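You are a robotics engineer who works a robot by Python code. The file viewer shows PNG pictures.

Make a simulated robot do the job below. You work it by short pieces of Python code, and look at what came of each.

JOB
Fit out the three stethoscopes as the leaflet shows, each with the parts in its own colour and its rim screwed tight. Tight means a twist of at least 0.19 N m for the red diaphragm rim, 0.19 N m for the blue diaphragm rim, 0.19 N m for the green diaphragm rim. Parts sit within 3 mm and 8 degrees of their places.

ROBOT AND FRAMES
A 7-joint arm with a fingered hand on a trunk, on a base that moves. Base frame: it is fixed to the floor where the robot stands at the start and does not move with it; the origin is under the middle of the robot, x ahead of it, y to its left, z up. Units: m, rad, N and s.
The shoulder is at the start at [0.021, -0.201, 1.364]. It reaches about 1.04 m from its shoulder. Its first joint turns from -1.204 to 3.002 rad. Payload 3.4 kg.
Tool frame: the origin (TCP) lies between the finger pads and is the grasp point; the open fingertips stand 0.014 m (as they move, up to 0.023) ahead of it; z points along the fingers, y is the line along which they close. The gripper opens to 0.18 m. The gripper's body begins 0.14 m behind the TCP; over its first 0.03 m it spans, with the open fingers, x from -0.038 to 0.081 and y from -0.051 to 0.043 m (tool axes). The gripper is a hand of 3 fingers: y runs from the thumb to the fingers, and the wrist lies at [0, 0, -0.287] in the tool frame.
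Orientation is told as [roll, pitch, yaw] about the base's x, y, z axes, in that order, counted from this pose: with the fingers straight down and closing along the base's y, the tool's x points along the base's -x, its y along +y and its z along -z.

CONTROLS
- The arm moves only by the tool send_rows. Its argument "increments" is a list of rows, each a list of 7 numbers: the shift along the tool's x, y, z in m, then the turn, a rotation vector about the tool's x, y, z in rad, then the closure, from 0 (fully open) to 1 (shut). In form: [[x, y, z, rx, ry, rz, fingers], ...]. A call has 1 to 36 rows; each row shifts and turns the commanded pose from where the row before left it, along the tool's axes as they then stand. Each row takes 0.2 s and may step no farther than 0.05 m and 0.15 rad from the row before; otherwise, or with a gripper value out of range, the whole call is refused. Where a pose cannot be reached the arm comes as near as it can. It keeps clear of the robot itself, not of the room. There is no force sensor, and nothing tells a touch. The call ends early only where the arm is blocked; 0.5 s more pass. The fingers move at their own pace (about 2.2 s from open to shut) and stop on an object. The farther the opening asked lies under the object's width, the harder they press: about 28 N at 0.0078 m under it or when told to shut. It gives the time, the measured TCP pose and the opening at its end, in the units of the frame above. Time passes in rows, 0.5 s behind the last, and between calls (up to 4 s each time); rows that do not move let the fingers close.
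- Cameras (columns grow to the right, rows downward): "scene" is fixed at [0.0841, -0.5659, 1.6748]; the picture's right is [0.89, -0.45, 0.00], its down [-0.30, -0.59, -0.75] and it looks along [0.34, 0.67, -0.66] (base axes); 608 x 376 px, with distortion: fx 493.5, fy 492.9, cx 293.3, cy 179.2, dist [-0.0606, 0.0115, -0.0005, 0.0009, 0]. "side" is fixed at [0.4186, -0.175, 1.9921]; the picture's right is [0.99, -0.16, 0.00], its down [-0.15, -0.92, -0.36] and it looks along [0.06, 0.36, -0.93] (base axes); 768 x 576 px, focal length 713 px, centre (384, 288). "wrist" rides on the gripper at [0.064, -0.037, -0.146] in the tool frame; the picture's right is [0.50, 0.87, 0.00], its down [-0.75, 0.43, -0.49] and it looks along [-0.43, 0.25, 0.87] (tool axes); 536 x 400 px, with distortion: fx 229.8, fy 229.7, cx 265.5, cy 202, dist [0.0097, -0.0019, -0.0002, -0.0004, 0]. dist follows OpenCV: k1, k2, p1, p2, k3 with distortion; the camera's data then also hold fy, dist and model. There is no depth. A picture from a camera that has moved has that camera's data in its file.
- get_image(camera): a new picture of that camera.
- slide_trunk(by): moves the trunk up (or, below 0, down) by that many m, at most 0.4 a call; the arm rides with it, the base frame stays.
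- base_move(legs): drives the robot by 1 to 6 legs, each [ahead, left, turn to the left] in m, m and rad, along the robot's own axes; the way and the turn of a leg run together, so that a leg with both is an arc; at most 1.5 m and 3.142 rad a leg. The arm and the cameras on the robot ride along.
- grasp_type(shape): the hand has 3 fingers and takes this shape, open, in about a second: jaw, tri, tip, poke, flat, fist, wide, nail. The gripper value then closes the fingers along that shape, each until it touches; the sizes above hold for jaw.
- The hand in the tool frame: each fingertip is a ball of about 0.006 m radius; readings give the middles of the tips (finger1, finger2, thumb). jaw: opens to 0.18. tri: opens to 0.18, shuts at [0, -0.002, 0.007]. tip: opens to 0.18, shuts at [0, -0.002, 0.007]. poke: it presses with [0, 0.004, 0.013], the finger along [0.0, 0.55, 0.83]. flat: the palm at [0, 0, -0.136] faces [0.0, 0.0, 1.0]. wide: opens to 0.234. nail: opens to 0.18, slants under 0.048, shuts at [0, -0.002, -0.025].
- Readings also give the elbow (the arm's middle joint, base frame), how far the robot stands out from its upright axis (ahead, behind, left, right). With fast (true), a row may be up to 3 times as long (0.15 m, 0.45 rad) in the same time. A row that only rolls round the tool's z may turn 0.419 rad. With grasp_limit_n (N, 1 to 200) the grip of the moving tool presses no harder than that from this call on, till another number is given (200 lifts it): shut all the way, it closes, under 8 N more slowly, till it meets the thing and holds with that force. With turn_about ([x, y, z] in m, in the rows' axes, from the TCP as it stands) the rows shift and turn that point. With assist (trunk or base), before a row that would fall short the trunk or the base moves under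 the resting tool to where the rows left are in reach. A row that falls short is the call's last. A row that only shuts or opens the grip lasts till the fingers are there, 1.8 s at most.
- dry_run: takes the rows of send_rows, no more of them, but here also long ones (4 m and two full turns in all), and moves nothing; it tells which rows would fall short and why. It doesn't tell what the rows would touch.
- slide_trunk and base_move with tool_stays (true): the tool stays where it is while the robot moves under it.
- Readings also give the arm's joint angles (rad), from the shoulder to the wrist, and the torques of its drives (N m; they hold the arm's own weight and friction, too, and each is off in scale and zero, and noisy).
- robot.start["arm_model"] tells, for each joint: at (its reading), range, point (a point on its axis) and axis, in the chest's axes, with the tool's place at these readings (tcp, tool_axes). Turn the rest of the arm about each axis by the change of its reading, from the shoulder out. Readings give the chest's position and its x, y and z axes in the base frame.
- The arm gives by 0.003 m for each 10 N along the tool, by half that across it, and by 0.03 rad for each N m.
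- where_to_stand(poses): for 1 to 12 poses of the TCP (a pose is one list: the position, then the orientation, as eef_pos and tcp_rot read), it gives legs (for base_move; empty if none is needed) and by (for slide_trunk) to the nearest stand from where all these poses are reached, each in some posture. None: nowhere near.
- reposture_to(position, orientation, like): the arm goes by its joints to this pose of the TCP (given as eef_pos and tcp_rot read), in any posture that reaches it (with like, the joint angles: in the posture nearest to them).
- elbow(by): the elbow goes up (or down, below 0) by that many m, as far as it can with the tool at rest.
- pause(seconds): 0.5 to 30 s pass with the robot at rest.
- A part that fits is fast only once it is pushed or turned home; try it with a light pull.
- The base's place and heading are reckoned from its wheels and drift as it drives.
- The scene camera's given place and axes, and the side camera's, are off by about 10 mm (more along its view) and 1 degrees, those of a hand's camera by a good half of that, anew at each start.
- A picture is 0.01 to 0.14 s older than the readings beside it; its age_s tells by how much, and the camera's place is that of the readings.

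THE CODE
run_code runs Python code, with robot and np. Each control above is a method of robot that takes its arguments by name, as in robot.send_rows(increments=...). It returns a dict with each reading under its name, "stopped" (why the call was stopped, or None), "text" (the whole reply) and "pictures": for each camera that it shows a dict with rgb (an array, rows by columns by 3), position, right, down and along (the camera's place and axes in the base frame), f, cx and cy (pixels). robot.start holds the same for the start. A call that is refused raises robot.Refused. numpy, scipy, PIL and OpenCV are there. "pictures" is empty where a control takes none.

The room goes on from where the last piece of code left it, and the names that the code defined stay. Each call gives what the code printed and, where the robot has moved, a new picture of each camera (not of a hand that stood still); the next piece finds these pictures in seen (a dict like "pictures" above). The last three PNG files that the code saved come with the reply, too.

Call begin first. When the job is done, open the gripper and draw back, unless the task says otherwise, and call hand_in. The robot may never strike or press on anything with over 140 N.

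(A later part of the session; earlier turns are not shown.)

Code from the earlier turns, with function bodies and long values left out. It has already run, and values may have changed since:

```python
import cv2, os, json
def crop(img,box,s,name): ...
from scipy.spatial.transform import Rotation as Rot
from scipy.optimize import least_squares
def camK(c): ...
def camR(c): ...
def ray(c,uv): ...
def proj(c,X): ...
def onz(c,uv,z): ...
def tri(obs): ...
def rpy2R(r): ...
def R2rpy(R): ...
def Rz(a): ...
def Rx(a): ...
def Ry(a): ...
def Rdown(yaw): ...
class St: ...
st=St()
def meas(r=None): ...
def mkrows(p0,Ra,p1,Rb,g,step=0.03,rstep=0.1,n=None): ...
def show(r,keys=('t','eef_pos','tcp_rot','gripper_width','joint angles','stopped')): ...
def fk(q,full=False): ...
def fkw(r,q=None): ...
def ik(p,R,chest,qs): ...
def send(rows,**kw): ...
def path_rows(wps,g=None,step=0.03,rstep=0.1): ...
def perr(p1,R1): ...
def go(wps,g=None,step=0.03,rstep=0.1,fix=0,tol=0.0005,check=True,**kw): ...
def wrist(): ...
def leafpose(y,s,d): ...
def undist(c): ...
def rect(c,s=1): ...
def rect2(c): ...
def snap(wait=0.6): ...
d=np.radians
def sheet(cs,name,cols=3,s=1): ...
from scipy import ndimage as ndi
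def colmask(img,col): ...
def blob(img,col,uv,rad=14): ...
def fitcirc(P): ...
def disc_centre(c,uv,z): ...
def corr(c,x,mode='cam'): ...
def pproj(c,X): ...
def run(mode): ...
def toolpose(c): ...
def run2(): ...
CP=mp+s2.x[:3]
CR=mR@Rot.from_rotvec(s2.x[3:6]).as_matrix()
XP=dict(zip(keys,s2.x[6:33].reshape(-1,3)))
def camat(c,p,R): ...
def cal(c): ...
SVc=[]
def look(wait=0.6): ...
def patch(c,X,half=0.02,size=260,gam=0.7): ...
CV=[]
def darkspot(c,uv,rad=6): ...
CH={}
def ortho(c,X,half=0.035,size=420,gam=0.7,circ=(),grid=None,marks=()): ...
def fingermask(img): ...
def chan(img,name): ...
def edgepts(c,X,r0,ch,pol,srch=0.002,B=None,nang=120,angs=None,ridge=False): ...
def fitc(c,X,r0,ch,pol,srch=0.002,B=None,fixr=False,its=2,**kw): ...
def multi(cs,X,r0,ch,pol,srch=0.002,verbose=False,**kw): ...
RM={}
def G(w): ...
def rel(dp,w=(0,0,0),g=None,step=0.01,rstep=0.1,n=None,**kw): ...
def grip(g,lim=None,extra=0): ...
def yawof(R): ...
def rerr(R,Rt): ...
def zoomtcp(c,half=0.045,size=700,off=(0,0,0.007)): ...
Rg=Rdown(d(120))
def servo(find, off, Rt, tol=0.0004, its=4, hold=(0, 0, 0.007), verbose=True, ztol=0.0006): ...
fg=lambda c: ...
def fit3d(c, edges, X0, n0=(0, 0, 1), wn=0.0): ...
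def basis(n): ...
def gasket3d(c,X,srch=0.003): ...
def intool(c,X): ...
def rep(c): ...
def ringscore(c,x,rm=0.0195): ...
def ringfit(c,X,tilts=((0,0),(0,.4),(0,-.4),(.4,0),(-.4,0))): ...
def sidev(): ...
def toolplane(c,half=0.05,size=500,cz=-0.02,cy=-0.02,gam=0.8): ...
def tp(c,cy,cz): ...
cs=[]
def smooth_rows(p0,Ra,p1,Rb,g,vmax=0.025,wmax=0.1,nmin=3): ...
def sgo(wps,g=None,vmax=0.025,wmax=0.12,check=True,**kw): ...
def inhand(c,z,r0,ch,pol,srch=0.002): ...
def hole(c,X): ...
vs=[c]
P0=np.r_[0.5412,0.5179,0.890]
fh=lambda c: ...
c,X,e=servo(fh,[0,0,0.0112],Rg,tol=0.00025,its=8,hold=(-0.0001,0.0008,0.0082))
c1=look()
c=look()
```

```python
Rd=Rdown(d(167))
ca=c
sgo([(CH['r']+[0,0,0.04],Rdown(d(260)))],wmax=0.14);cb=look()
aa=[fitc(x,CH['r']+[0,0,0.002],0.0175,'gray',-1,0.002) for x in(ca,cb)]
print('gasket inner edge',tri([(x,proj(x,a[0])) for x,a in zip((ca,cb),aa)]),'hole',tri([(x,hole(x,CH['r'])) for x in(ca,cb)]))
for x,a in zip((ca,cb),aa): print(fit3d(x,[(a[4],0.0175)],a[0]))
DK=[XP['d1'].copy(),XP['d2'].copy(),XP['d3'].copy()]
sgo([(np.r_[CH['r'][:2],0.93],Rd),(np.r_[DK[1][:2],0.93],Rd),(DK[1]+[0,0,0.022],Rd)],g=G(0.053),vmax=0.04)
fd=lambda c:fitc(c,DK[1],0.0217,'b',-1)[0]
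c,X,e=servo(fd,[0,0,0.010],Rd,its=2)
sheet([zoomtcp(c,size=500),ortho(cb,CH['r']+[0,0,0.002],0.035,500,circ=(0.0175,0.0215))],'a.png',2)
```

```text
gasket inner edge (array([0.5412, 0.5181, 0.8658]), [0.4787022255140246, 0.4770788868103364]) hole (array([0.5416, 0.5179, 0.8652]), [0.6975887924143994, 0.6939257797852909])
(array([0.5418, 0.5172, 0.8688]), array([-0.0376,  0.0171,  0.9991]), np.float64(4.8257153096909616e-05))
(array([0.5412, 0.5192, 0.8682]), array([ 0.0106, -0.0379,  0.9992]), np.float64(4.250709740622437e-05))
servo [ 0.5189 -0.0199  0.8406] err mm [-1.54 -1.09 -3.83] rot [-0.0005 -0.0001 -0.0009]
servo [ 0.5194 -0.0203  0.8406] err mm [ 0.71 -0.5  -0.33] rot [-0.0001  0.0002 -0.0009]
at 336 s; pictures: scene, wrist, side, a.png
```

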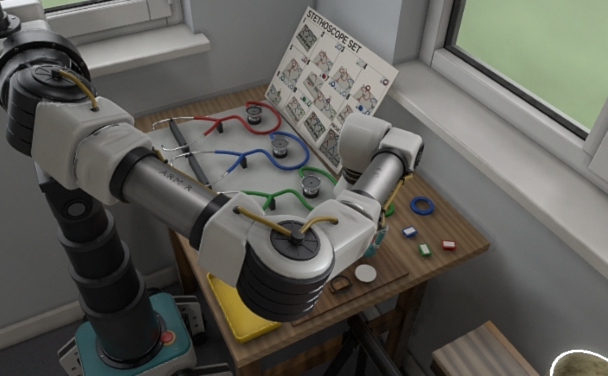

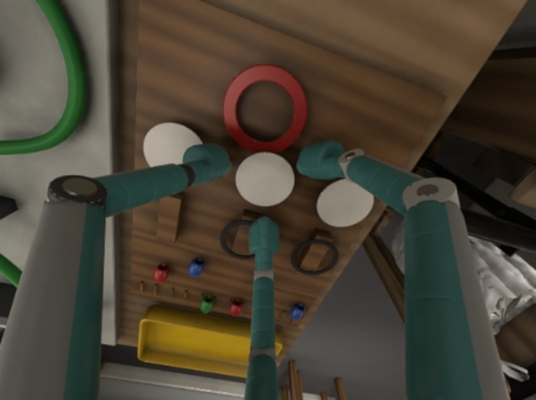

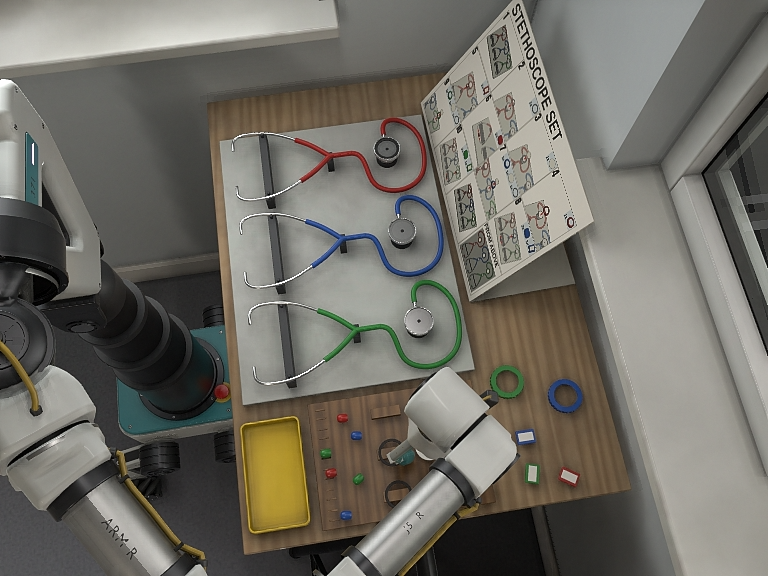

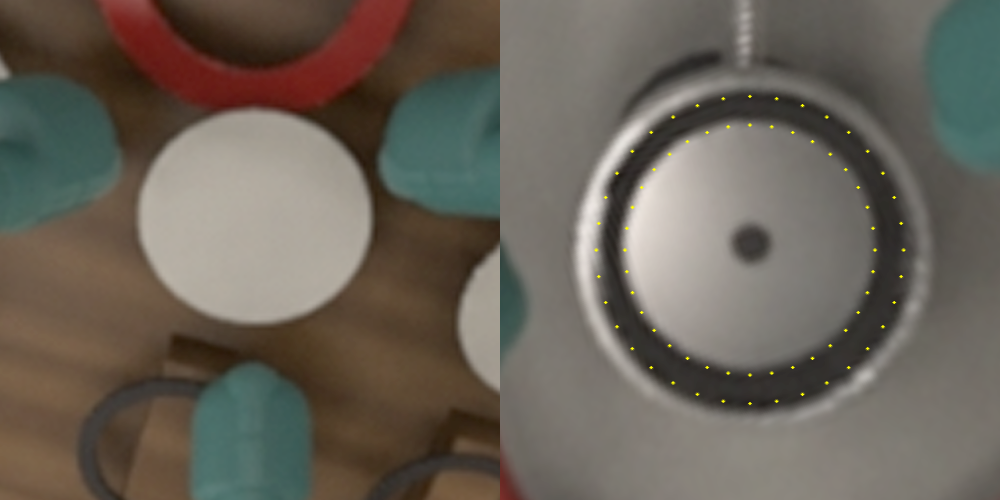

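```python
Rd=Rdown(d(178))
c,X,e=servo(fd,[0,0,0.010],Rd,its=3,tol=0.0007)
rel([e[0],e[1],e[2]-0.0088],step=0.004)
c,X,e=servo(fd,[0,0,0.0011],Rd,its=4,tol=0.0007,ztol=0.0003)
def disc3d(c,z=0.008):
    X=c['P']+c['R']@np.array([0,0,z]);a=fitc(c,X,0.0217,'b',-1,0.003);X=a[0];n=np.array([0,0,1.])
    for it in range(2): X,n,res=fit3d(c,[(edgepts(c,X,0.0217,'b',-1,0.0012,basis(n))[1],0.0217)],X,n)
    return X,n,res
def repd(c):
    X,n,res=disc3d(c);print(X,'tool',intool(c,X),c['R'].T@n,round(res,5),c['w'],c['P'],inhand(c,0.0081,0.0217,'b',-1));cs.append(c)
cs=[];repd(c)
r=grip(1.0,lim=1,extra=2);repd(look())
rel([0,0,0.003],step=0.0015)
for w in(0.5,3,4): repd(look(w))
sheet([zoomtcp(c,size=300) for c in cs],'a.png',5)
```

```text
servo [ 0.5194 -0.0203  0.8406] err mm [ 0.68 -0.47 -0.38] rot [-0.0001  0.0002  0.1912]
servo [ 0.519  -0.0197  0.8406] err mm [ 0.55  0.71 -0.03] rot [ 0.0035 -0.0041 -0.0018]
servo [ 0.5196 -0.0203  0.8406] err mm [-0.62 -0.53  0.34] rot [ 0.0038 -0.0034 -0.002 ]
servo [ 0.5188 -0.02    0.8406] err mm [ 0.5  -0.13 -0.79] rot [ 0.0028 -0.0033 -0.0017]
servo [ 0.5185 -0.0206  0.8406] err mm [-0.8  -0.77 -1.39] rot [-0.0015  0.0069 -0.002 ]
servo [ 0.5181 -0.0201  0.8406] err mm [0.41 0.98 0.41] rot [-0.0073 -0.0009 -0.0023]
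servo [ 0.5191 -0.0208  0.8406] err mm [0.43 0.34 0.42] rot [0.0034 0.0022 0.0064]
[ 0.5199 -0.0204  0.8423] tool [ 0.0012 -0.0008  0.006 ] [ 0.0174 -0.002  -0.9998] 3e-05 0.052 [ 0.5187 -0.0211  0.8483] (array([ 0.0002, -0.0003,  0.0081]), np.float64(0.0221), np.float64(8e-05), 120)
[ 0.5197 -0.0202  0.8429] tool [ 0.0009 -0.001   0.0054] [ 0.0198 -0.0032 -0.9998] 1e-05 0.0415 [ 0.5187 -0.0212  0.8483] (array([-0.0003, -0.0004,  0.0081]), np.float64(0.02219), np.float64(9e-05), 88)
[ 0.5187 -0.0212  0.8464] tool [ 0.001  -0.001   0.0054] [ 0.0228 -0.002  -0.9997] 1e-05 0.0415 [ 0.5177 -0.0221  0.8518] (array([-0.0003, -0.0004,  0.0081]), np.float64(0.02222), np.float64(9e-05), 88)
[ 0.5187 -0.0211  0.8464] tool [ 0.0009 -0.001   0.0054] [ 0.0237 -0.0031 -0.9997] 1e-05 0.0415 [ 0.5177 -0.0221  0.8518] (array([-0.0003, -0.0004,  0.0081]), np.float64(0.02222), np.float64(9e-05), 87)
[ 0.5187 -0.0211  0.8464] tool [ 0.001  -0.001   0.0054] [ 0.0224 -0.0022 -0.9997] 0.0 0.0415 [ 0.5177 -0.0221  0.8518] (array([-0.0003, -0.0004,  0.0081]), np.float64(0.02221), np.float64(8e-05), 88)
at 355 s; pictures: scene, wrist, side, a.png
```

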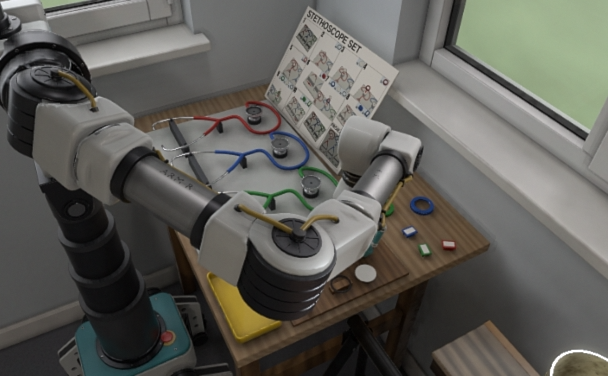

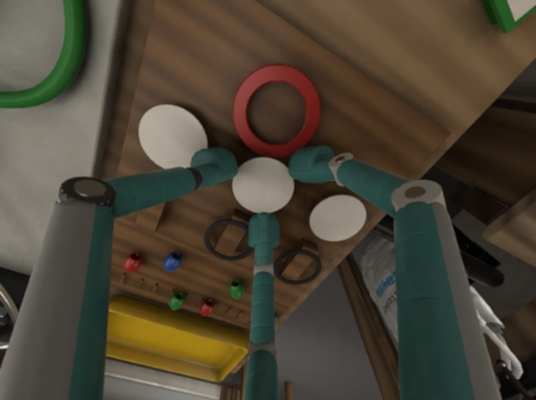

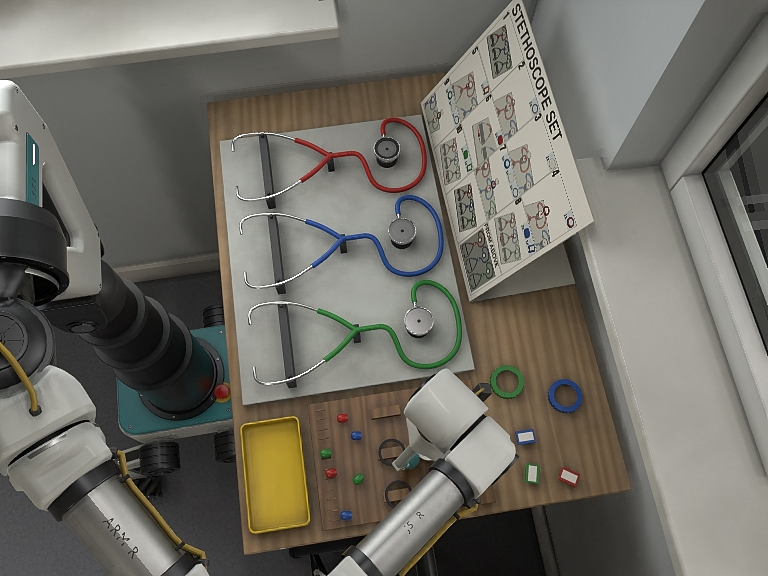

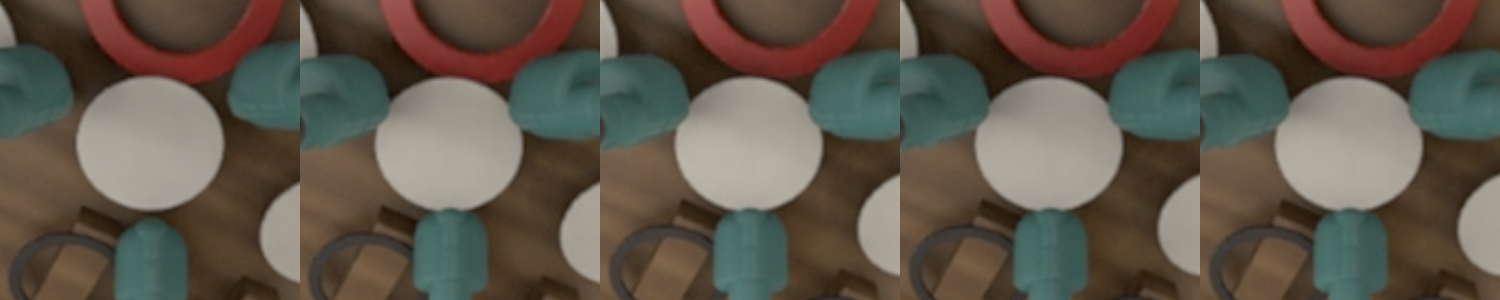

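```python
def chroma(img,col):
    f=cv2.GaussianBlur(img.astype(np.float32),(0,0),0.9);i={'red':0,'green':1,'blue':2}[col]
    v=(f[...,i]-0.5*(f.sum(2)-f[...,i]))/(f.sum(2)+25)
    return v
def mkref(c,col,X,zp=0.857,rad=0.115,rmin=0.034,extra=None):
    I=chroma(c['rgb'],col);gy,gx=np.gradient(I);gm=np.hypot(gx,gy)
    m=(gm>0.25*np.percentile(gm,99.5))&ndi.binary_dilation(colmask(c['rgb'],col),iterations=3)&~ndi.binary_dilation(fingermask(c['rgb']),iterations=4)
    m[:4]=m[-4:]=0;m[:,:4]=m[:,-4:]=0
    v,u=np.nonzero(m);P=onz(c,np.c_[u,v].astype(float),zp);dd=np.linalg.norm(P[:,:2]-X[:2],axis=1);k=(dd<rad)&(dd>rmin)
    return dict(P=P[k],I=I[v,u][k],col=col,c=c)
def register(c,ref,verbose=False):
    I=chroma(c['rgb'],ref['col']);fm=ndi.binary_dilation(fingermask(c['rgb']),iterations=3)
    uv=pproj((c['position'],camR(c)),ref['P']);ok=(uv[:,0]>4)&(uv[:,0]<531)&(uv[:,1]>4)&(uv[:,1]<395)
    ok[ok]&=~fm[uv[ok,1].round().astype(int),uv[ok,0].round().astype(int)]
    P,I0=ref['P'][ok],ref['I'][ok];Is=ndi.spline_filter(I,3)
    def pose(x): return c['P']+x[:3]*1e-3,Rot.from_rotvec(x[3:6]*1e-3).as_matrix()@c['R']
    def f(x):
        p,R=pose(x);uv=pproj((p+R@CP,R@CR),P)
        v=ndi.map_coordinates(Is,[uv[:,1],uv[:,0]],order=3,prefilter=False,mode='nearest')
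        return np.r_[(v*(1+x[6])+x[7]-I0)/0.04,x[:3]/1.5,x[3:6]/2.5]
    s=least_squares(f,np.zeros(8),loss='soft_l1',diff_step=None,x_scale=[1]*6+[.05,.01])
    if verbose: print(' reg',s.x.round(2),len(P),np.std(s.fun[:-6]).round(2))
    return camat(c,*pose(s.x))
def servo2(ref,target,Rt,hold,tol=0.00025,ztol=0.0005,its=8,gain=0.8,find=None):
    for it in range(its):
        c=look(0.5)
        if ref is not None: c=register(c,ref,True)
        T=np.array(target) if find is None else find(c)+np.array(target)
        e=T-(c['P']+c['R']@np.array(hold));w=rerr(c['R'],Rt)
        print('servo err mm',(e*1000).round(2),'rot',w.round(4))
        if (np.linalg.norm(e[:2])<tol and abs(e[2])<ztol and np.linalg.norm(w)<0.012) or it==its-1: break
        if np.linalg.norm(w)<0.009: w=w*0
        rel(e*(1 if np.linalg.norm(e)>0.002 else gain),w,step=0.004)
    return c,e
REF={'red':mkref(c1,'red',CH['r'])};HOLE={'red':fh(c1)};print(HOLE,len(REF['red']['P']),c1['P'])
cc=register(ca,REF['red'],True);print(fh(cc))
p,R=meas()
sgo([(np.r_[p[:2],0.92],Rd),(np.r_[CH['r'][:2],0.92],Rg),(np.r_[CH['r'][:2],0.891],Rg)],vmax=0.025)
c=look();ih=inhand(c,0.0076,0.0217,'b',-1);print(ih,disc3d(c)[1])
c,e=servo2(REF['red'],HOLE['red']+[0,0,0.0116],Rg,ih[0])
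sheet([zoomtcp(c,0.035,size=600),ortho(c,HOLE['red']+[0,0,0.004],0.04,600,circ=(0.022,0.0243))],'a.png',2)
```

```text
{'red': array([0.5418, 0.5173, 0.8656])} 4136 [0.5424 0.5175 0.8847]
 reg [ 1.83 -0.66 -0.83 11.64 26.78 -0.38  0.03 -0.  ] 3945 0.39
[0.5423 0.5171 0.8656]
(array([ 0.0002, -0.0006,  0.0076]), np.float64(0.02208), np.float64(0.0001), 83) [ 0.0307 -0.0196  0.9993]
 reg [ 0.85 -0.68 -0.79  5.86  9.82  0.56 -0.01  0.  ] 3908 0.31
servo err mm [-0.77 -0.81 -5.19] rot [-0.0064 -0.0063  0.0057]
 reg [ 0.53 -0.01 -0.21  0.86  5.72  1.07  0.   -0.  ] 3988 0.3
servo err mm [-1.04 -0.15 -0.54] rot [0.0013 0.0058 0.004 ]
 reg [ 0.74  0.4  -0.27 -0.5   8.46  3.33 -0.01  0.  ] 3959 0.32
servo err mm [-0.01  0.31 -0.74] rot [0.0021 0.0026 0.0022]
 reg [ 1.32  0.05 -0.01  1.86  7.29  0.6  -0.01  0.  ] 3938 0.31
servo err mm [ 0.15 -0.31 -0.27] rot [-0.0005  0.0036  0.0038]
 reg [ 0.77 -0.04  0.08 -0.41  6.56  0.61 -0.01  0.  ] 3969 0.34
servo err mm [-0.04 -0.22  0.68] rot [0.0019 0.0053 0.0035]
 reg [ 0.84 -0.37 -0.13  1.18  6.74  0.38 -0.    0.  ] 3952 0.31
servo err mm [-0.19 -0.1  -0.34] rot [0.0003 0.0043 0.0035]
at 371 s; pictures: scene, wrist, side, a.png
```

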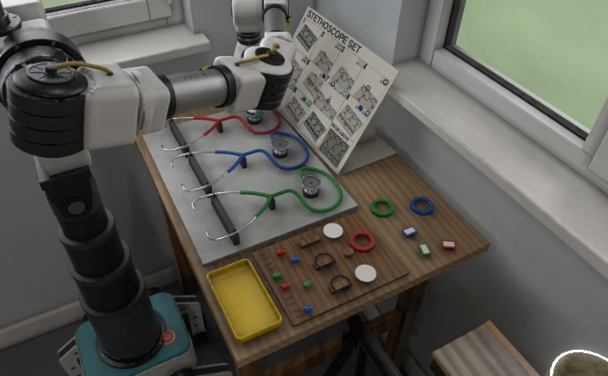

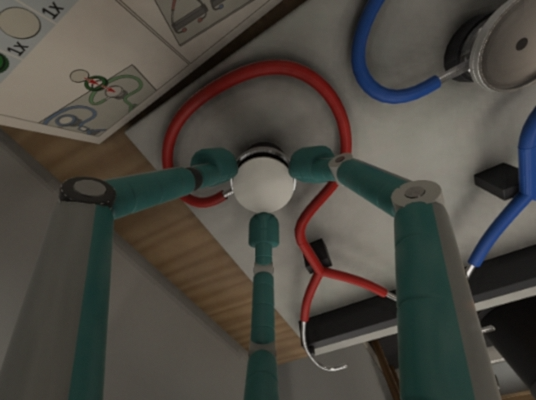

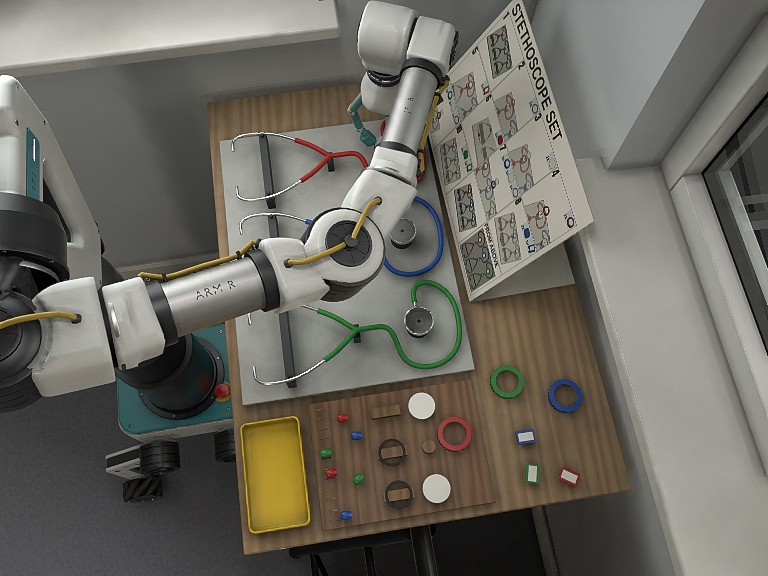

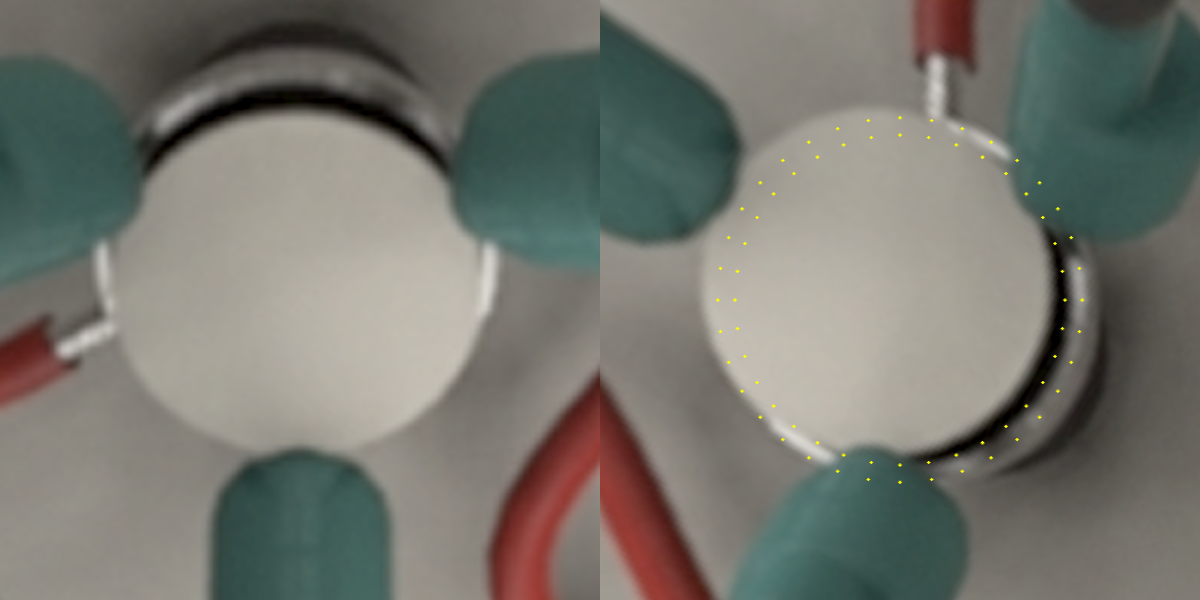

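```python
grip(G(0.06));c2=look()
rel([0,0,0.015],step=0.005);ca=look()
sgo([(CH['r']+[0,0,0.035],Rdown(d(270)))],wmax=0.14);cb=look()
sheet([zoomtcp(c2,0.035,size=500)]+[ortho(x,CH['r']+[0,0,0.004],0.035,500,circ=(0.0215,0.0243)) for x in (ca,cb)],'a.png',3)
```

```text
at 382 s; pictures: scene, wrist, side, a.png
```

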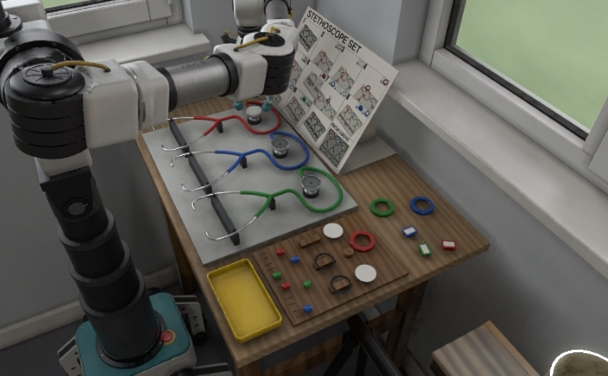

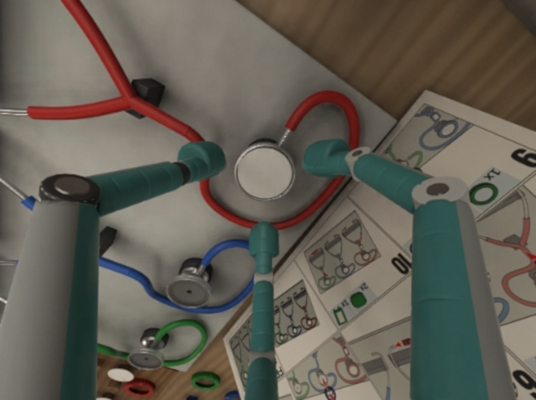

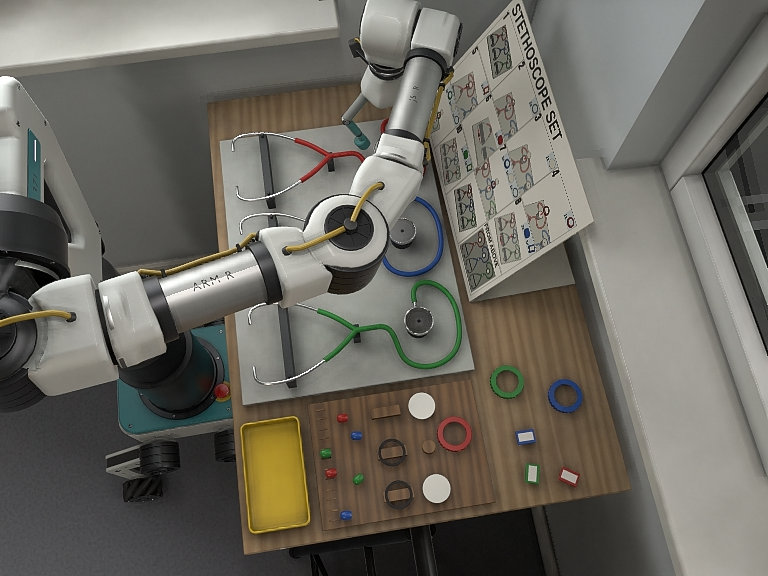

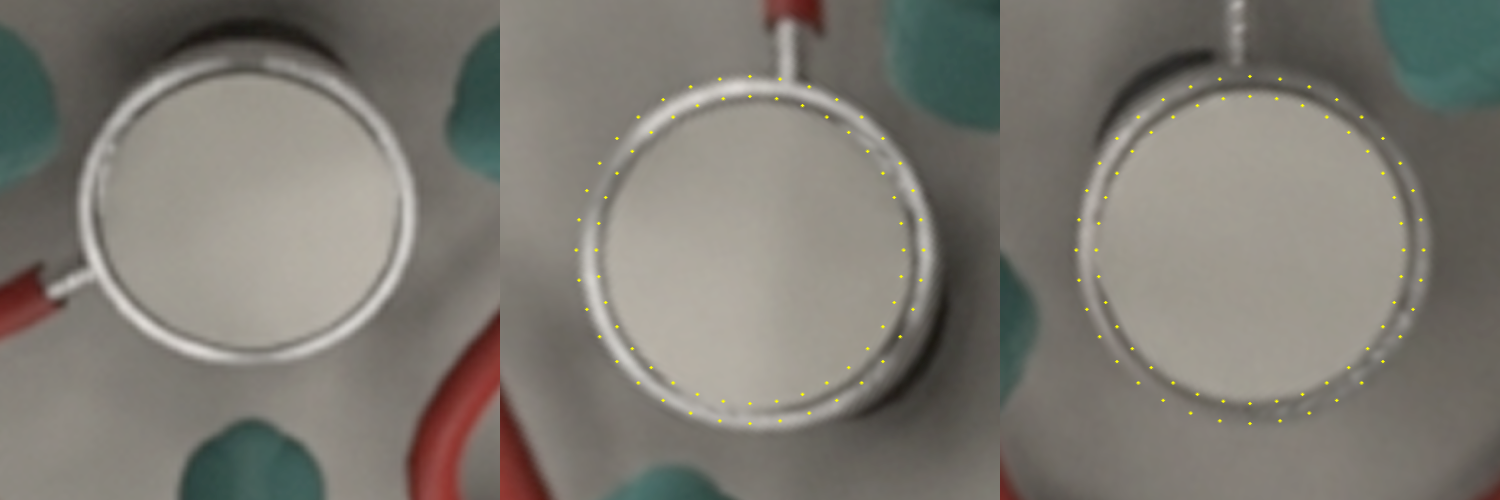

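```python
def midline(c,col,X0,axis,half=0.008):
    # image position of tube centre across 'axis' direction at X0 (on horizontal perpendicular)
    a=np.array(axis,float);a/=np.linalg.norm(a);v=X0-c['position'];n=np.cross(a,v);n/=np.linalg.norm(n)
    t=np.linspace(-half,half,161);out=[]
    I=chroma(c['rgb'],col)
    for s in np.linspace(-0.002,0.002,5):
        uv=pproj((c['position'],camR(c)),X0+s*a+t[:,None]*n);V=ndi.map_coordinates(I,[uv[:,1],uv[:,0]],order=1)
        bg=min(V[:8].mean(),V[-8:].mean());w=np.clip((V-bg)/(V.max()-bg),0,1);w=np.clip((w-0.35)/0.3,0,1)
        out.append(((w*t).sum()/w.sum(),w.sum()*(t[1]-t[0])))
    o=np.mean(out,0);return n,X0@n+o[0],o[1]
def tubeat(cs,col,X0,axis,half=0.008):
    X0=np.array(X0,float)
    for it in range(3):
        M=[midline(c,col,X0,axis,half) for c in cs]
        A=np.array([m[0] for m in M]+[np.array(axis,float)]);b=np.array([m[1] for m in M]+[X0@np.array(axis,float)])
        X0=np.linalg.lstsq(A,b,rcond=None)[0]
    return X0,np.median([m[2] for m in M]),(A@X0-b).round(4)
print('stem tube',tubeat([CV[3],CV[4],cb,ca,c2,vs[1],vs[2]],'red',[0.542,0.563,0.856],[0,1,0]))
print('straight red',tubeat([CV[3],CV[4],cb,ca,c2,CV[2]],'red',[0.455,0.519,0.856],[1,0,0]))
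print('straight green',tubeat([CV[0],CV[1],CV[6],CV[5],SVc[12],SVc[19],SVc[10]],'green',[0.45,0.182,0.856],[1,0,0]))
aa=[fitc(x,CH['r']+[0,0,0.003],0.0217,'gray',-1,0.001) for x in(ca,cb,c2)]
print(tri([(x,proj(x,a[0])) for x,a in zip((ca,cb,c2),aa)]))
ims=[patch(c,RM['red']-[0,0,0.004],0.045,450) for c in(SVc[22],CV[0],SVc[11],SVc[10])]+[patch(c,RM['green']-[0,0,0.004],0.045,450) for c in(SVc[7],SVc[9])]
sheet(ims,'a.png',3)
```

```text
stem tube (array([0.5419, 0.563 , 0.8534]), np.float64(0.007816270446777296), array([-0.0003,  0.001 ,  0.0004,  0.0006, -0.0003, -0.0005, -0.001 ,  0.    ]))
straight red (array([0.455 , 0.5175, 0.8523]), np.float64(0.008948744735717721), array([-0.0016,  0.001 ,  0.0037, -0.0034, -0.0037,  0.005 ,  0.    ]))
straight green (array([0.45  , 0.1829, 0.8684]), np.float64(0.007574568023681595), array([ 0.0008, -0.    ,  0.0001, -0.0001,  0.0003,  0.0001, -0.0012, -0.    ]))
(array([0.5417, 0.518 , 0.8682]), [0.5089924957378965, 0.5350671558111911, 0.8439951104715491])
at 382 s; pictures: a.png
```

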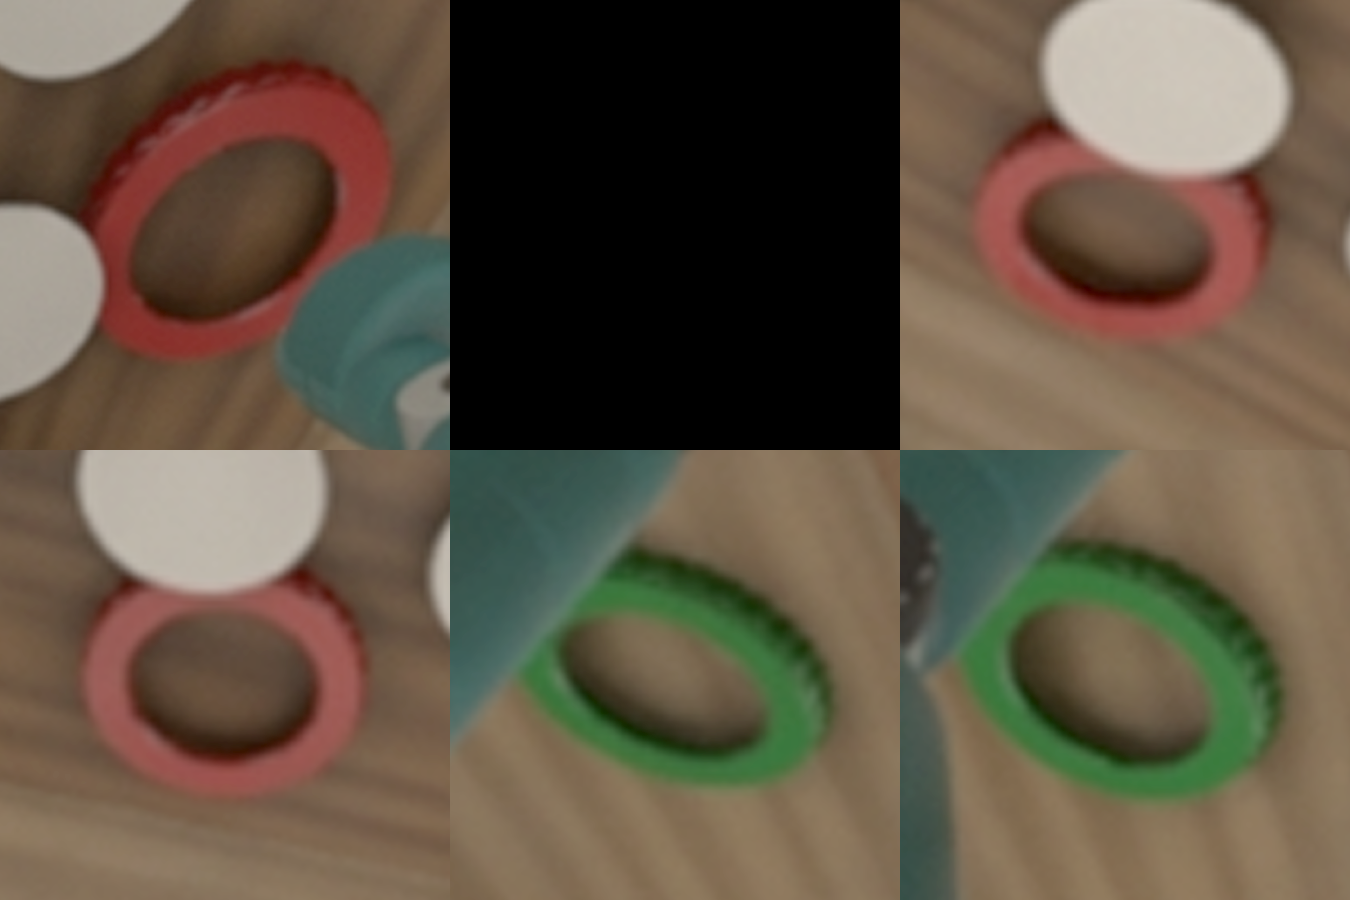

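```python
def sweep(cs,X,zs,half=0.012,size=60):
    out=[]
    cs=[c for c in cs if all(40<u<w for u,w in zip(proj(c,X),(496,360))) and not fingermask(ortho(c,X,half+0.006,40,1)).any() and (np.array(X)-c['position'])@c['along']>0.05]
    for z in zs:
        A=[]
        for c in cs:
            im=ortho(c,[X[0],X[1],z],half,size,1).astype(np.float32).mean(2);im=np.log(im+3);im=cv2.GaussianBlur(im,(0,0),1.5)-cv2.GaussianBlur(im,(0,0),8);im-=im.mean();A.append(im.ravel()/np.linalg.norm(im))
        A=np.array(A);out.append((A@A.T).mean())
    return len(cs),zs[int(np.argmax(out))],np.max(out)
zs=np.arange(0.812,0.836,0.0004)
for X in([0.57,-0.07,0.828],[0.57,0.05,0.828],[0.425,-0.09,0.828],[0.345,0.04,0.828],[0.64,0.0,0.82],[0.63,-0.06,0.82],[0.72,0.0,0.82]):
    print(X,sweep(SVc,X,zs))
```

```text
[0.57, -0.07, 0.828] (15, np.float64(0.8275999999999983), np.float32(0.8709671))
[0.57, 0.05, 0.828] (14, np.float64(0.8275999999999983), np.float32(0.9163692))
[0.425, -0.09, 0.828] (21, np.float64(0.830399999999998), np.float32(0.34127226))
[0.345, 0.04, 0.828] (16, np.float64(0.8279999999999983), np.float32(0.71601814))
[0.64, 0.0, 0.82] (14, np.float64(0.8195999999999992), np.float32(0.8762942))
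[0.63, -0.06, 0.82] (10, np.float64(0.8195999999999992), np.float32(0.9527605))
code50:8: RuntimeWarning: invalid value encountered in divide
  im=ortho(c,[X[0],X[1],z],half,size,1).astype(np.float32).mean(2);im=np.log(im+3);im=cv2.GaussianBlur(im,(0,0),1.5)-cv2.GaussianBlur(im,(0,0),8);im-=im.mean();A.append(im.ravel()/np.linalg.norm(im))
[0.72, 0.0, 0.82] (8, np.float64(0.8331999999999977), np.float32(nan))
at 382 s; pictures: none, as the robot has not moved
```

```python
Rr_=Rdown(d(253))
def servo1(find,off,Rt,hold=(0,0,0.007),tol=0.0006,ztol=0.0004,its=5): return servo2(None,off,Rt,hold,tol,ztol,its,find=find)
sgo([(np.r_[CH['r'][:2],0.93],Rr_),(np.r_[RM['red'][:2],0.93],Rr_),(RM['red']+[0,0,0.025],Rr_)],g=G(0.066),vmax=0.04)
fr=lambda c:fitc(c,RM['red'],0.0188,'red',1)[0]
c,e=servo1(fr,[0,0,0.010],Rr_,its=3,ztol=0.001)
rel([e[0],e[1],e[2]-0.0112],step=0.004)
c,e=servo1(fr,[0,0,-0.0013],Rr_,tol=0.0009,its=3);c0=c
print(c['P'],intool(c,fr(c)))
r=grip(1.0,lim=6,extra=1);c=look();print(c['w'],c['tips'])
rel([0,0,0.004],step=0.002)
cs=[c0,c]
for w in(0.5,3):
    c=look(w);cs.append(c);print(inhand(c,0.006,0.0188,'red',1),inhand(c,0.006,0.0278,'red',-1),c['w'])
sheet([zoomtcp(c,0.05,size=380) for c in cs],'a.png',4)
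```

```text
servo err mm [ 0.25 -1.21 -9.35] rot [-0.0042  0.0009 -0.0022]
servo err mm [-0.1   1.14  1.61] rot [-0.0046  0.0014 -0.0021]
servo err mm [ 0.3  -0.44 -0.45] rot [-0.0041  0.0011 -0.0022]
servo err mm [0.45 0.6  0.15] rot [-0.0025  0.0008 -0.0019]
[ 0.5632 -0.0066  0.8421] [0.0007 0.0003 0.0056]
0.0529 [[ 0.0284  0.0167  0.0073]
 [-0.0293  0.017   0.0063]
 [-0.0004 -0.031   0.0069]]
(array([-0.0003,  0.0019,  0.006 ]), np.float64(0.01898), np.float64(0.00011), 118) (array([-0.0004,  0.002 ,  0.006 ]), np.float64(0.02774), np.float64(9e-05), 80) 0.0529
(array([0.    , 0.0015, 0.006 ]), np.float64(0.01902), np.float64(0.0001), 120) (array([-0.0002,  0.0016,  0.006 ]), np.float64(0.0277), np.float64(9e-05), 87) 0.0524
at 400 s; pictures: scene, wrist, side, a.png
```

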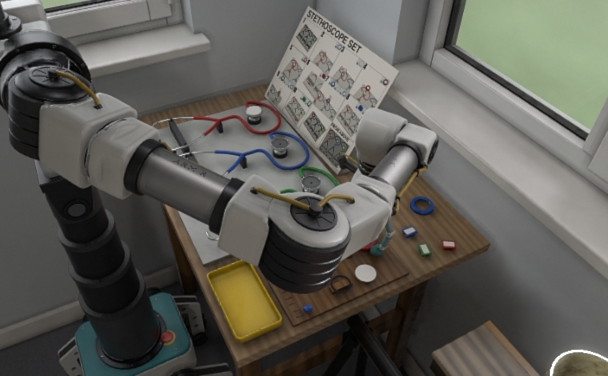

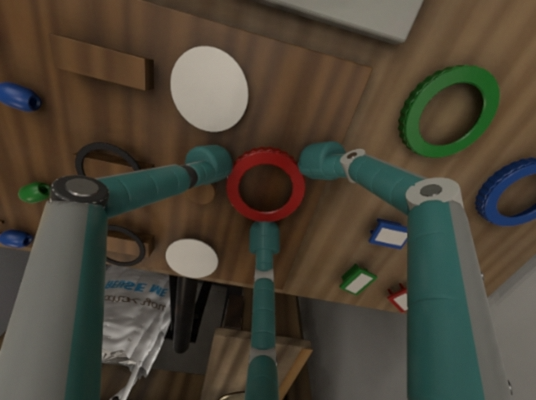

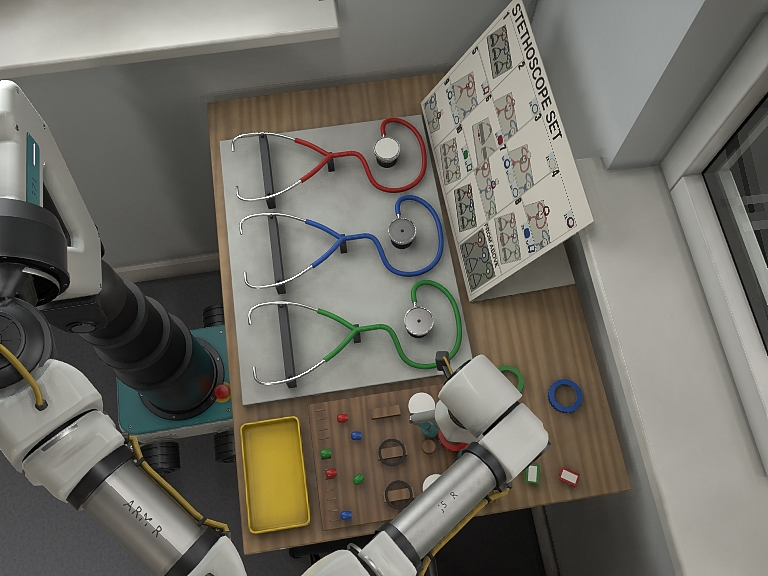

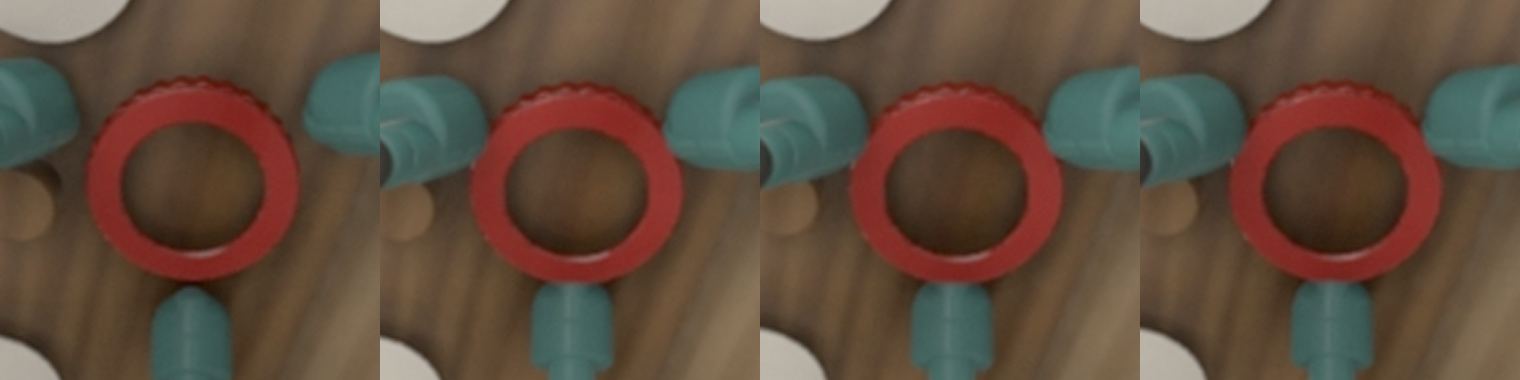

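```python
p,R=meas()
sgo([(np.r_[p[:2],0.92],Rr_),(np.r_[CH['r'][:2],0.92],Rg),(np.r_[CH['r'][:2],0.892],Rg)],vmax=0.03)
def rim3d(c,col,z=0.0056):
    X=c['P']+c['R']@np.array([0,0,z]);a=fitc(c,X,0.0189,col,1,0.003);X=a[0];n=np.array([0,0,1.])
    for it in range(2): X,n,res=fit3d(c,[(edgepts(c,X,0.0189,col,1,0.0012,basis(n))[1],0.0189)],X,n)
    return X,n,res
c=look();ih=inhand(c,0.0056,0.0189,'red',1);X,n,res=rim3d(c,'red');print(ih,intool(c,X),n)
REF['red']=mkref(c1,'red',CH['r'],rmin=0.042)
c,e=servo2(REF['red'],np.r_[HOLE['red'][:2],0.8798],Rg,ih[0])
print(inhand(c,0.0056,0.0189,'red',1),st.r['joint torques'])
sheet([zoomtcp(c,0.045,size=600),ortho(c,HOLE['red']+[0,0,0.0027],0.045,600,circ=(0.022,0.0243))],'a.png',2)
```

```text
Traceback (most recent call last):
  File "code52", line 8, in <module>
    c=look();ih=inhand(c,0.0056,0.0189,'red',1);X,n,res=rim3d(c,'red');print(ih,intool(c,X),n)
                                                        ~~~~~^^^^^^^^^
  File "code52", line 5, in rim3d
    X=c['P']+c['R']@np.array([0,0,z]);a=fitc(c,X,0.0189,col,1,0.003);X=a[0];n=np.array([0,0,1.])
                                                                       ~^^^
TypeError: 'NoneType' object is not subscriptable
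at 410 s; pictures: scene, wrist, side
```

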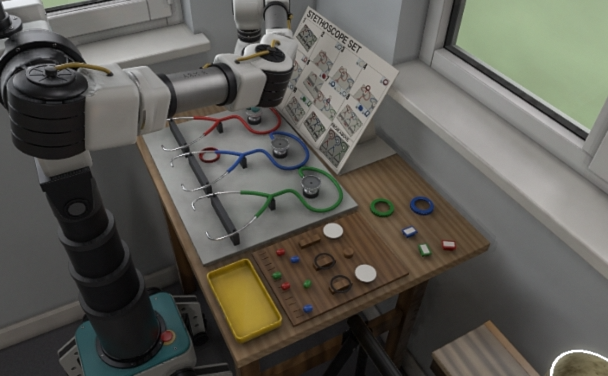

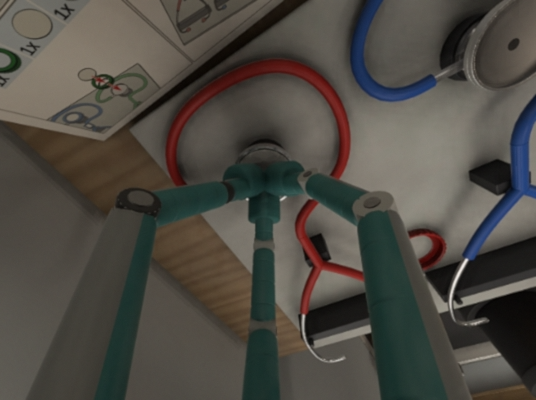

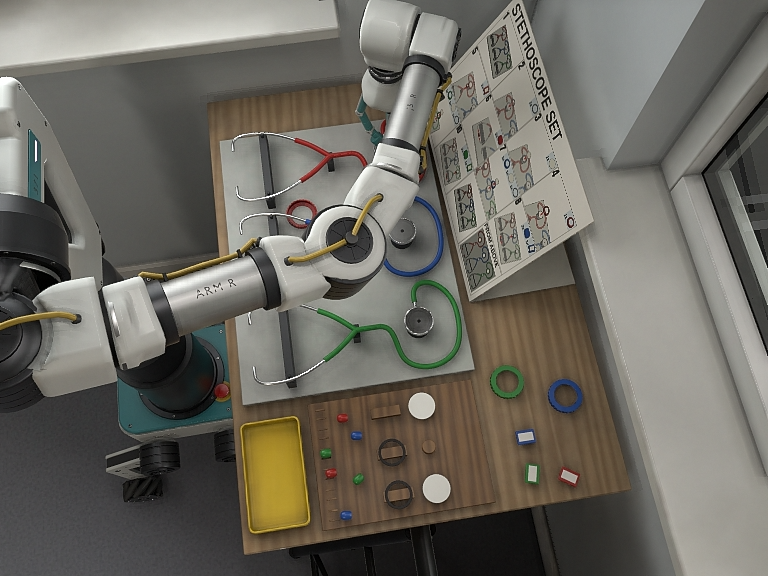

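```python
rel([0,0,0.035],step=0.01);grip(0.0,lim=200) if False else grip(G(0.09),lim=200)
c3=look()
RV=[]
for p,yw in(([0.39,0.44,0.93],150),([0.38,0.43,0.93],240),([0.38,0.43,0.93],60)):
    sgo([(p,Rdown(d(yw)))],g=G(0.13),wmax=0.14,vmax=0.04);RV.append(look())
Xr=onz(RV[0],blob(RV[0]['rgb'],'red',proj(RV[0],np.array([0.37,0.42,0.84])),60)[0],0.84);print(Xr)
sheet([patch(x,Xr,0.07,500) for x in RV]+[ortho(c3,CH['r']+[0,0,0.003],0.035,500)],'a.png',2)
```

```text
[0.3694 0.4202 0.84  ]
at 427 s; pictures: scene, wrist, side, a.png
```

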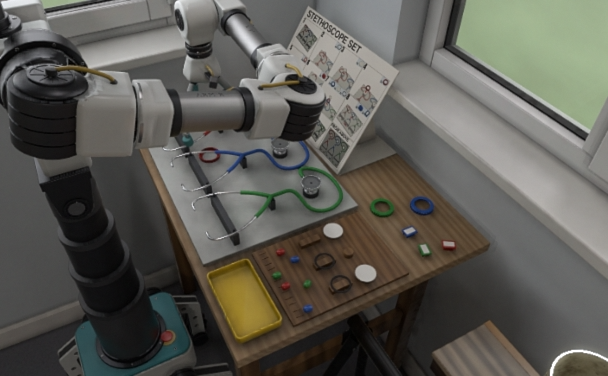

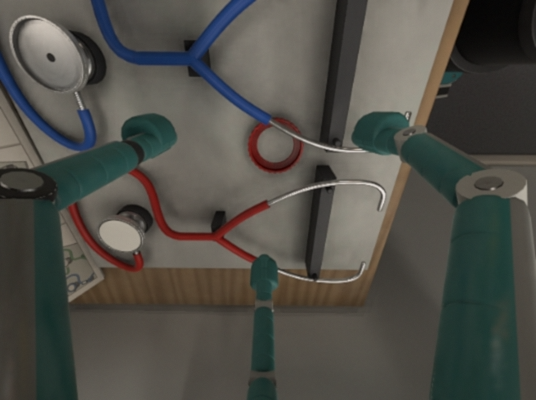

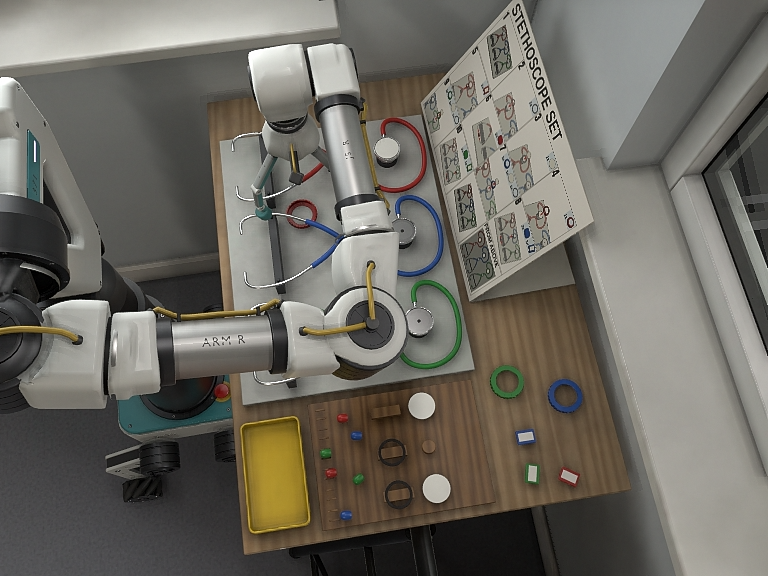

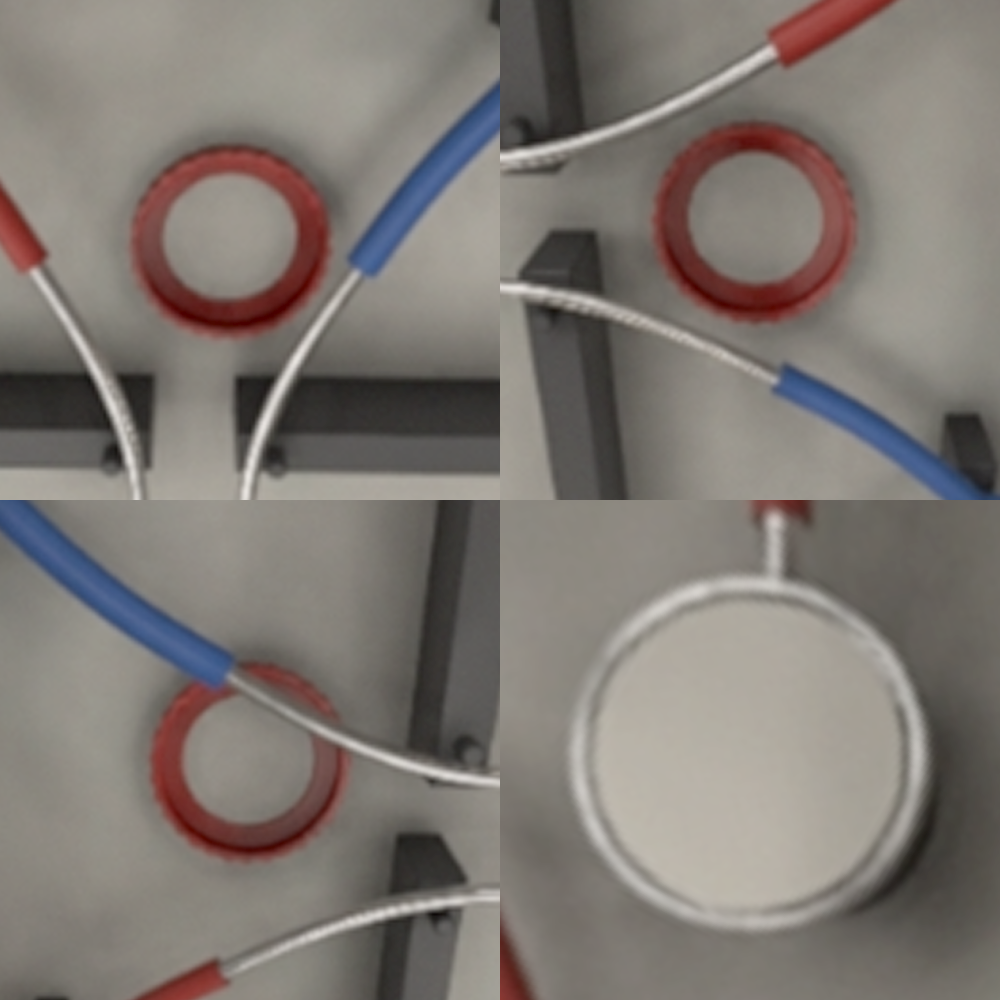

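```python
o=multi(RV,np.r_[onz(RV[0],blob(RV[0]['rgb'],'red',proj(RV[0],Xr),30)[0],0.832)],0.0189,'red',1,0.004,verbose=True);print(o)
o=multi(RV,o[0],0.0189,'red',1,0.002,verbose=True);print(o);XR=o[0]
print(multi(RV,XR+[0,0,0.004],0.028,'red',-1,0.002,verbose=True))
print(tubeat(RV,'blue',[0.39,0.376,0.868],[0.85,-0.53,0]))
def mosaic(cs,X,half,size=900,grid=0.02,marks=()):
    ims=[ortho(c,X,half,size,0.8,grid=grid,marks=marks) for c in cs];return ims
sheet(mosaic([RV[0],RV[2]],[0.40,0.43,0.868],0.11,750,marks=[XR]),'a.png',2)
```

```text
[0.3697 0.4259 0.832 ] 0.01906 0.00016 95 0.0
(array([0.3546, 0.5829, 0.2964]), np.float64(0.019064023960814608), 1, np.float64(0.0))
Traceback (most recent call last):
  File "code54", line 3, in <module>
    o=multi(RV,o[0],0.0189,'red',1,0.002,verbose=True);print(o);XR=o[0]
  File "code27", line 40, in multi
    Xn,e=tri([(c,uv) for c,uv,a in o])
         ~~~^^^^^^^^^^^^^^^^^^^^^^^^^^
  File "code2", line 31, in tri
    X=np.linalg.solve(A,b)
numpy.linalg.LinAlgError: Singular matrix
at 427 s; pictures: none, as the robot has not moved
```

```python
X,e=tri([(RV[0],proj(RV[0],np.array([0.3697,0.4259,0.832]))),(RV[2],(275,145))]);print(X,e)
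o=multi(RV,X,0.0189,'red',1,0.003,verbose=True);print(o);XR=o[0]
print(multi(RV,XR+[0,0,0.004],0.028,'red',-1,0.002,verbose=True))
print(tubeat(RV,'blue',[0.39,0.376,0.868],[0.85,-0.53,0]))
def mosaic(cs,X,half,size=900,grid=0.02,marks=()):
    ims=[ortho(c,X,half,size,0.8,grid=grid,marks=marks) for c in cs];return ims
sheet(mosaic([RV[0],RV[2]],[0.40,0.43,0.868],0.11,750,marks=[XR]),'a.png',2)
```

```text
[0.3696 0.426  0.8319] [0.0801971479282082, 0.08475782814535104]
[0.3694 0.4258 0.8319] 0.01929 0.00011 120 0.33
[0.3706 0.426  0.8319] 0.01923 0.00015 120 0.61
[0.3697 0.4259 0.8319] 0.01907 0.00015 95 0.3
(array([0.37  , 0.4259, 0.8324]), np.float64(0.019229043352195645), 3, np.float64(0.435060851306051))
[0.368  0.4257 0.8364] 0.02866 0.00016 119 0.32
[0.3704 0.4248 0.8364] 0.02864 0.00014 120 0.73
[0.3693 0.4269 0.8364] 0.02858 0.00019 109 0.43
(array([0.3699, 0.4259, 0.8401]), np.float64(0.02863893955927224), 3, np.float64(0.5222612814918645))
(array([0.3948, 0.3836, 0.8667]), np.float64(0.007802254028320266), array([ 0.0003, -0.0003, -0.    , -0.    ]))
at 427 s; pictures: a.png
```

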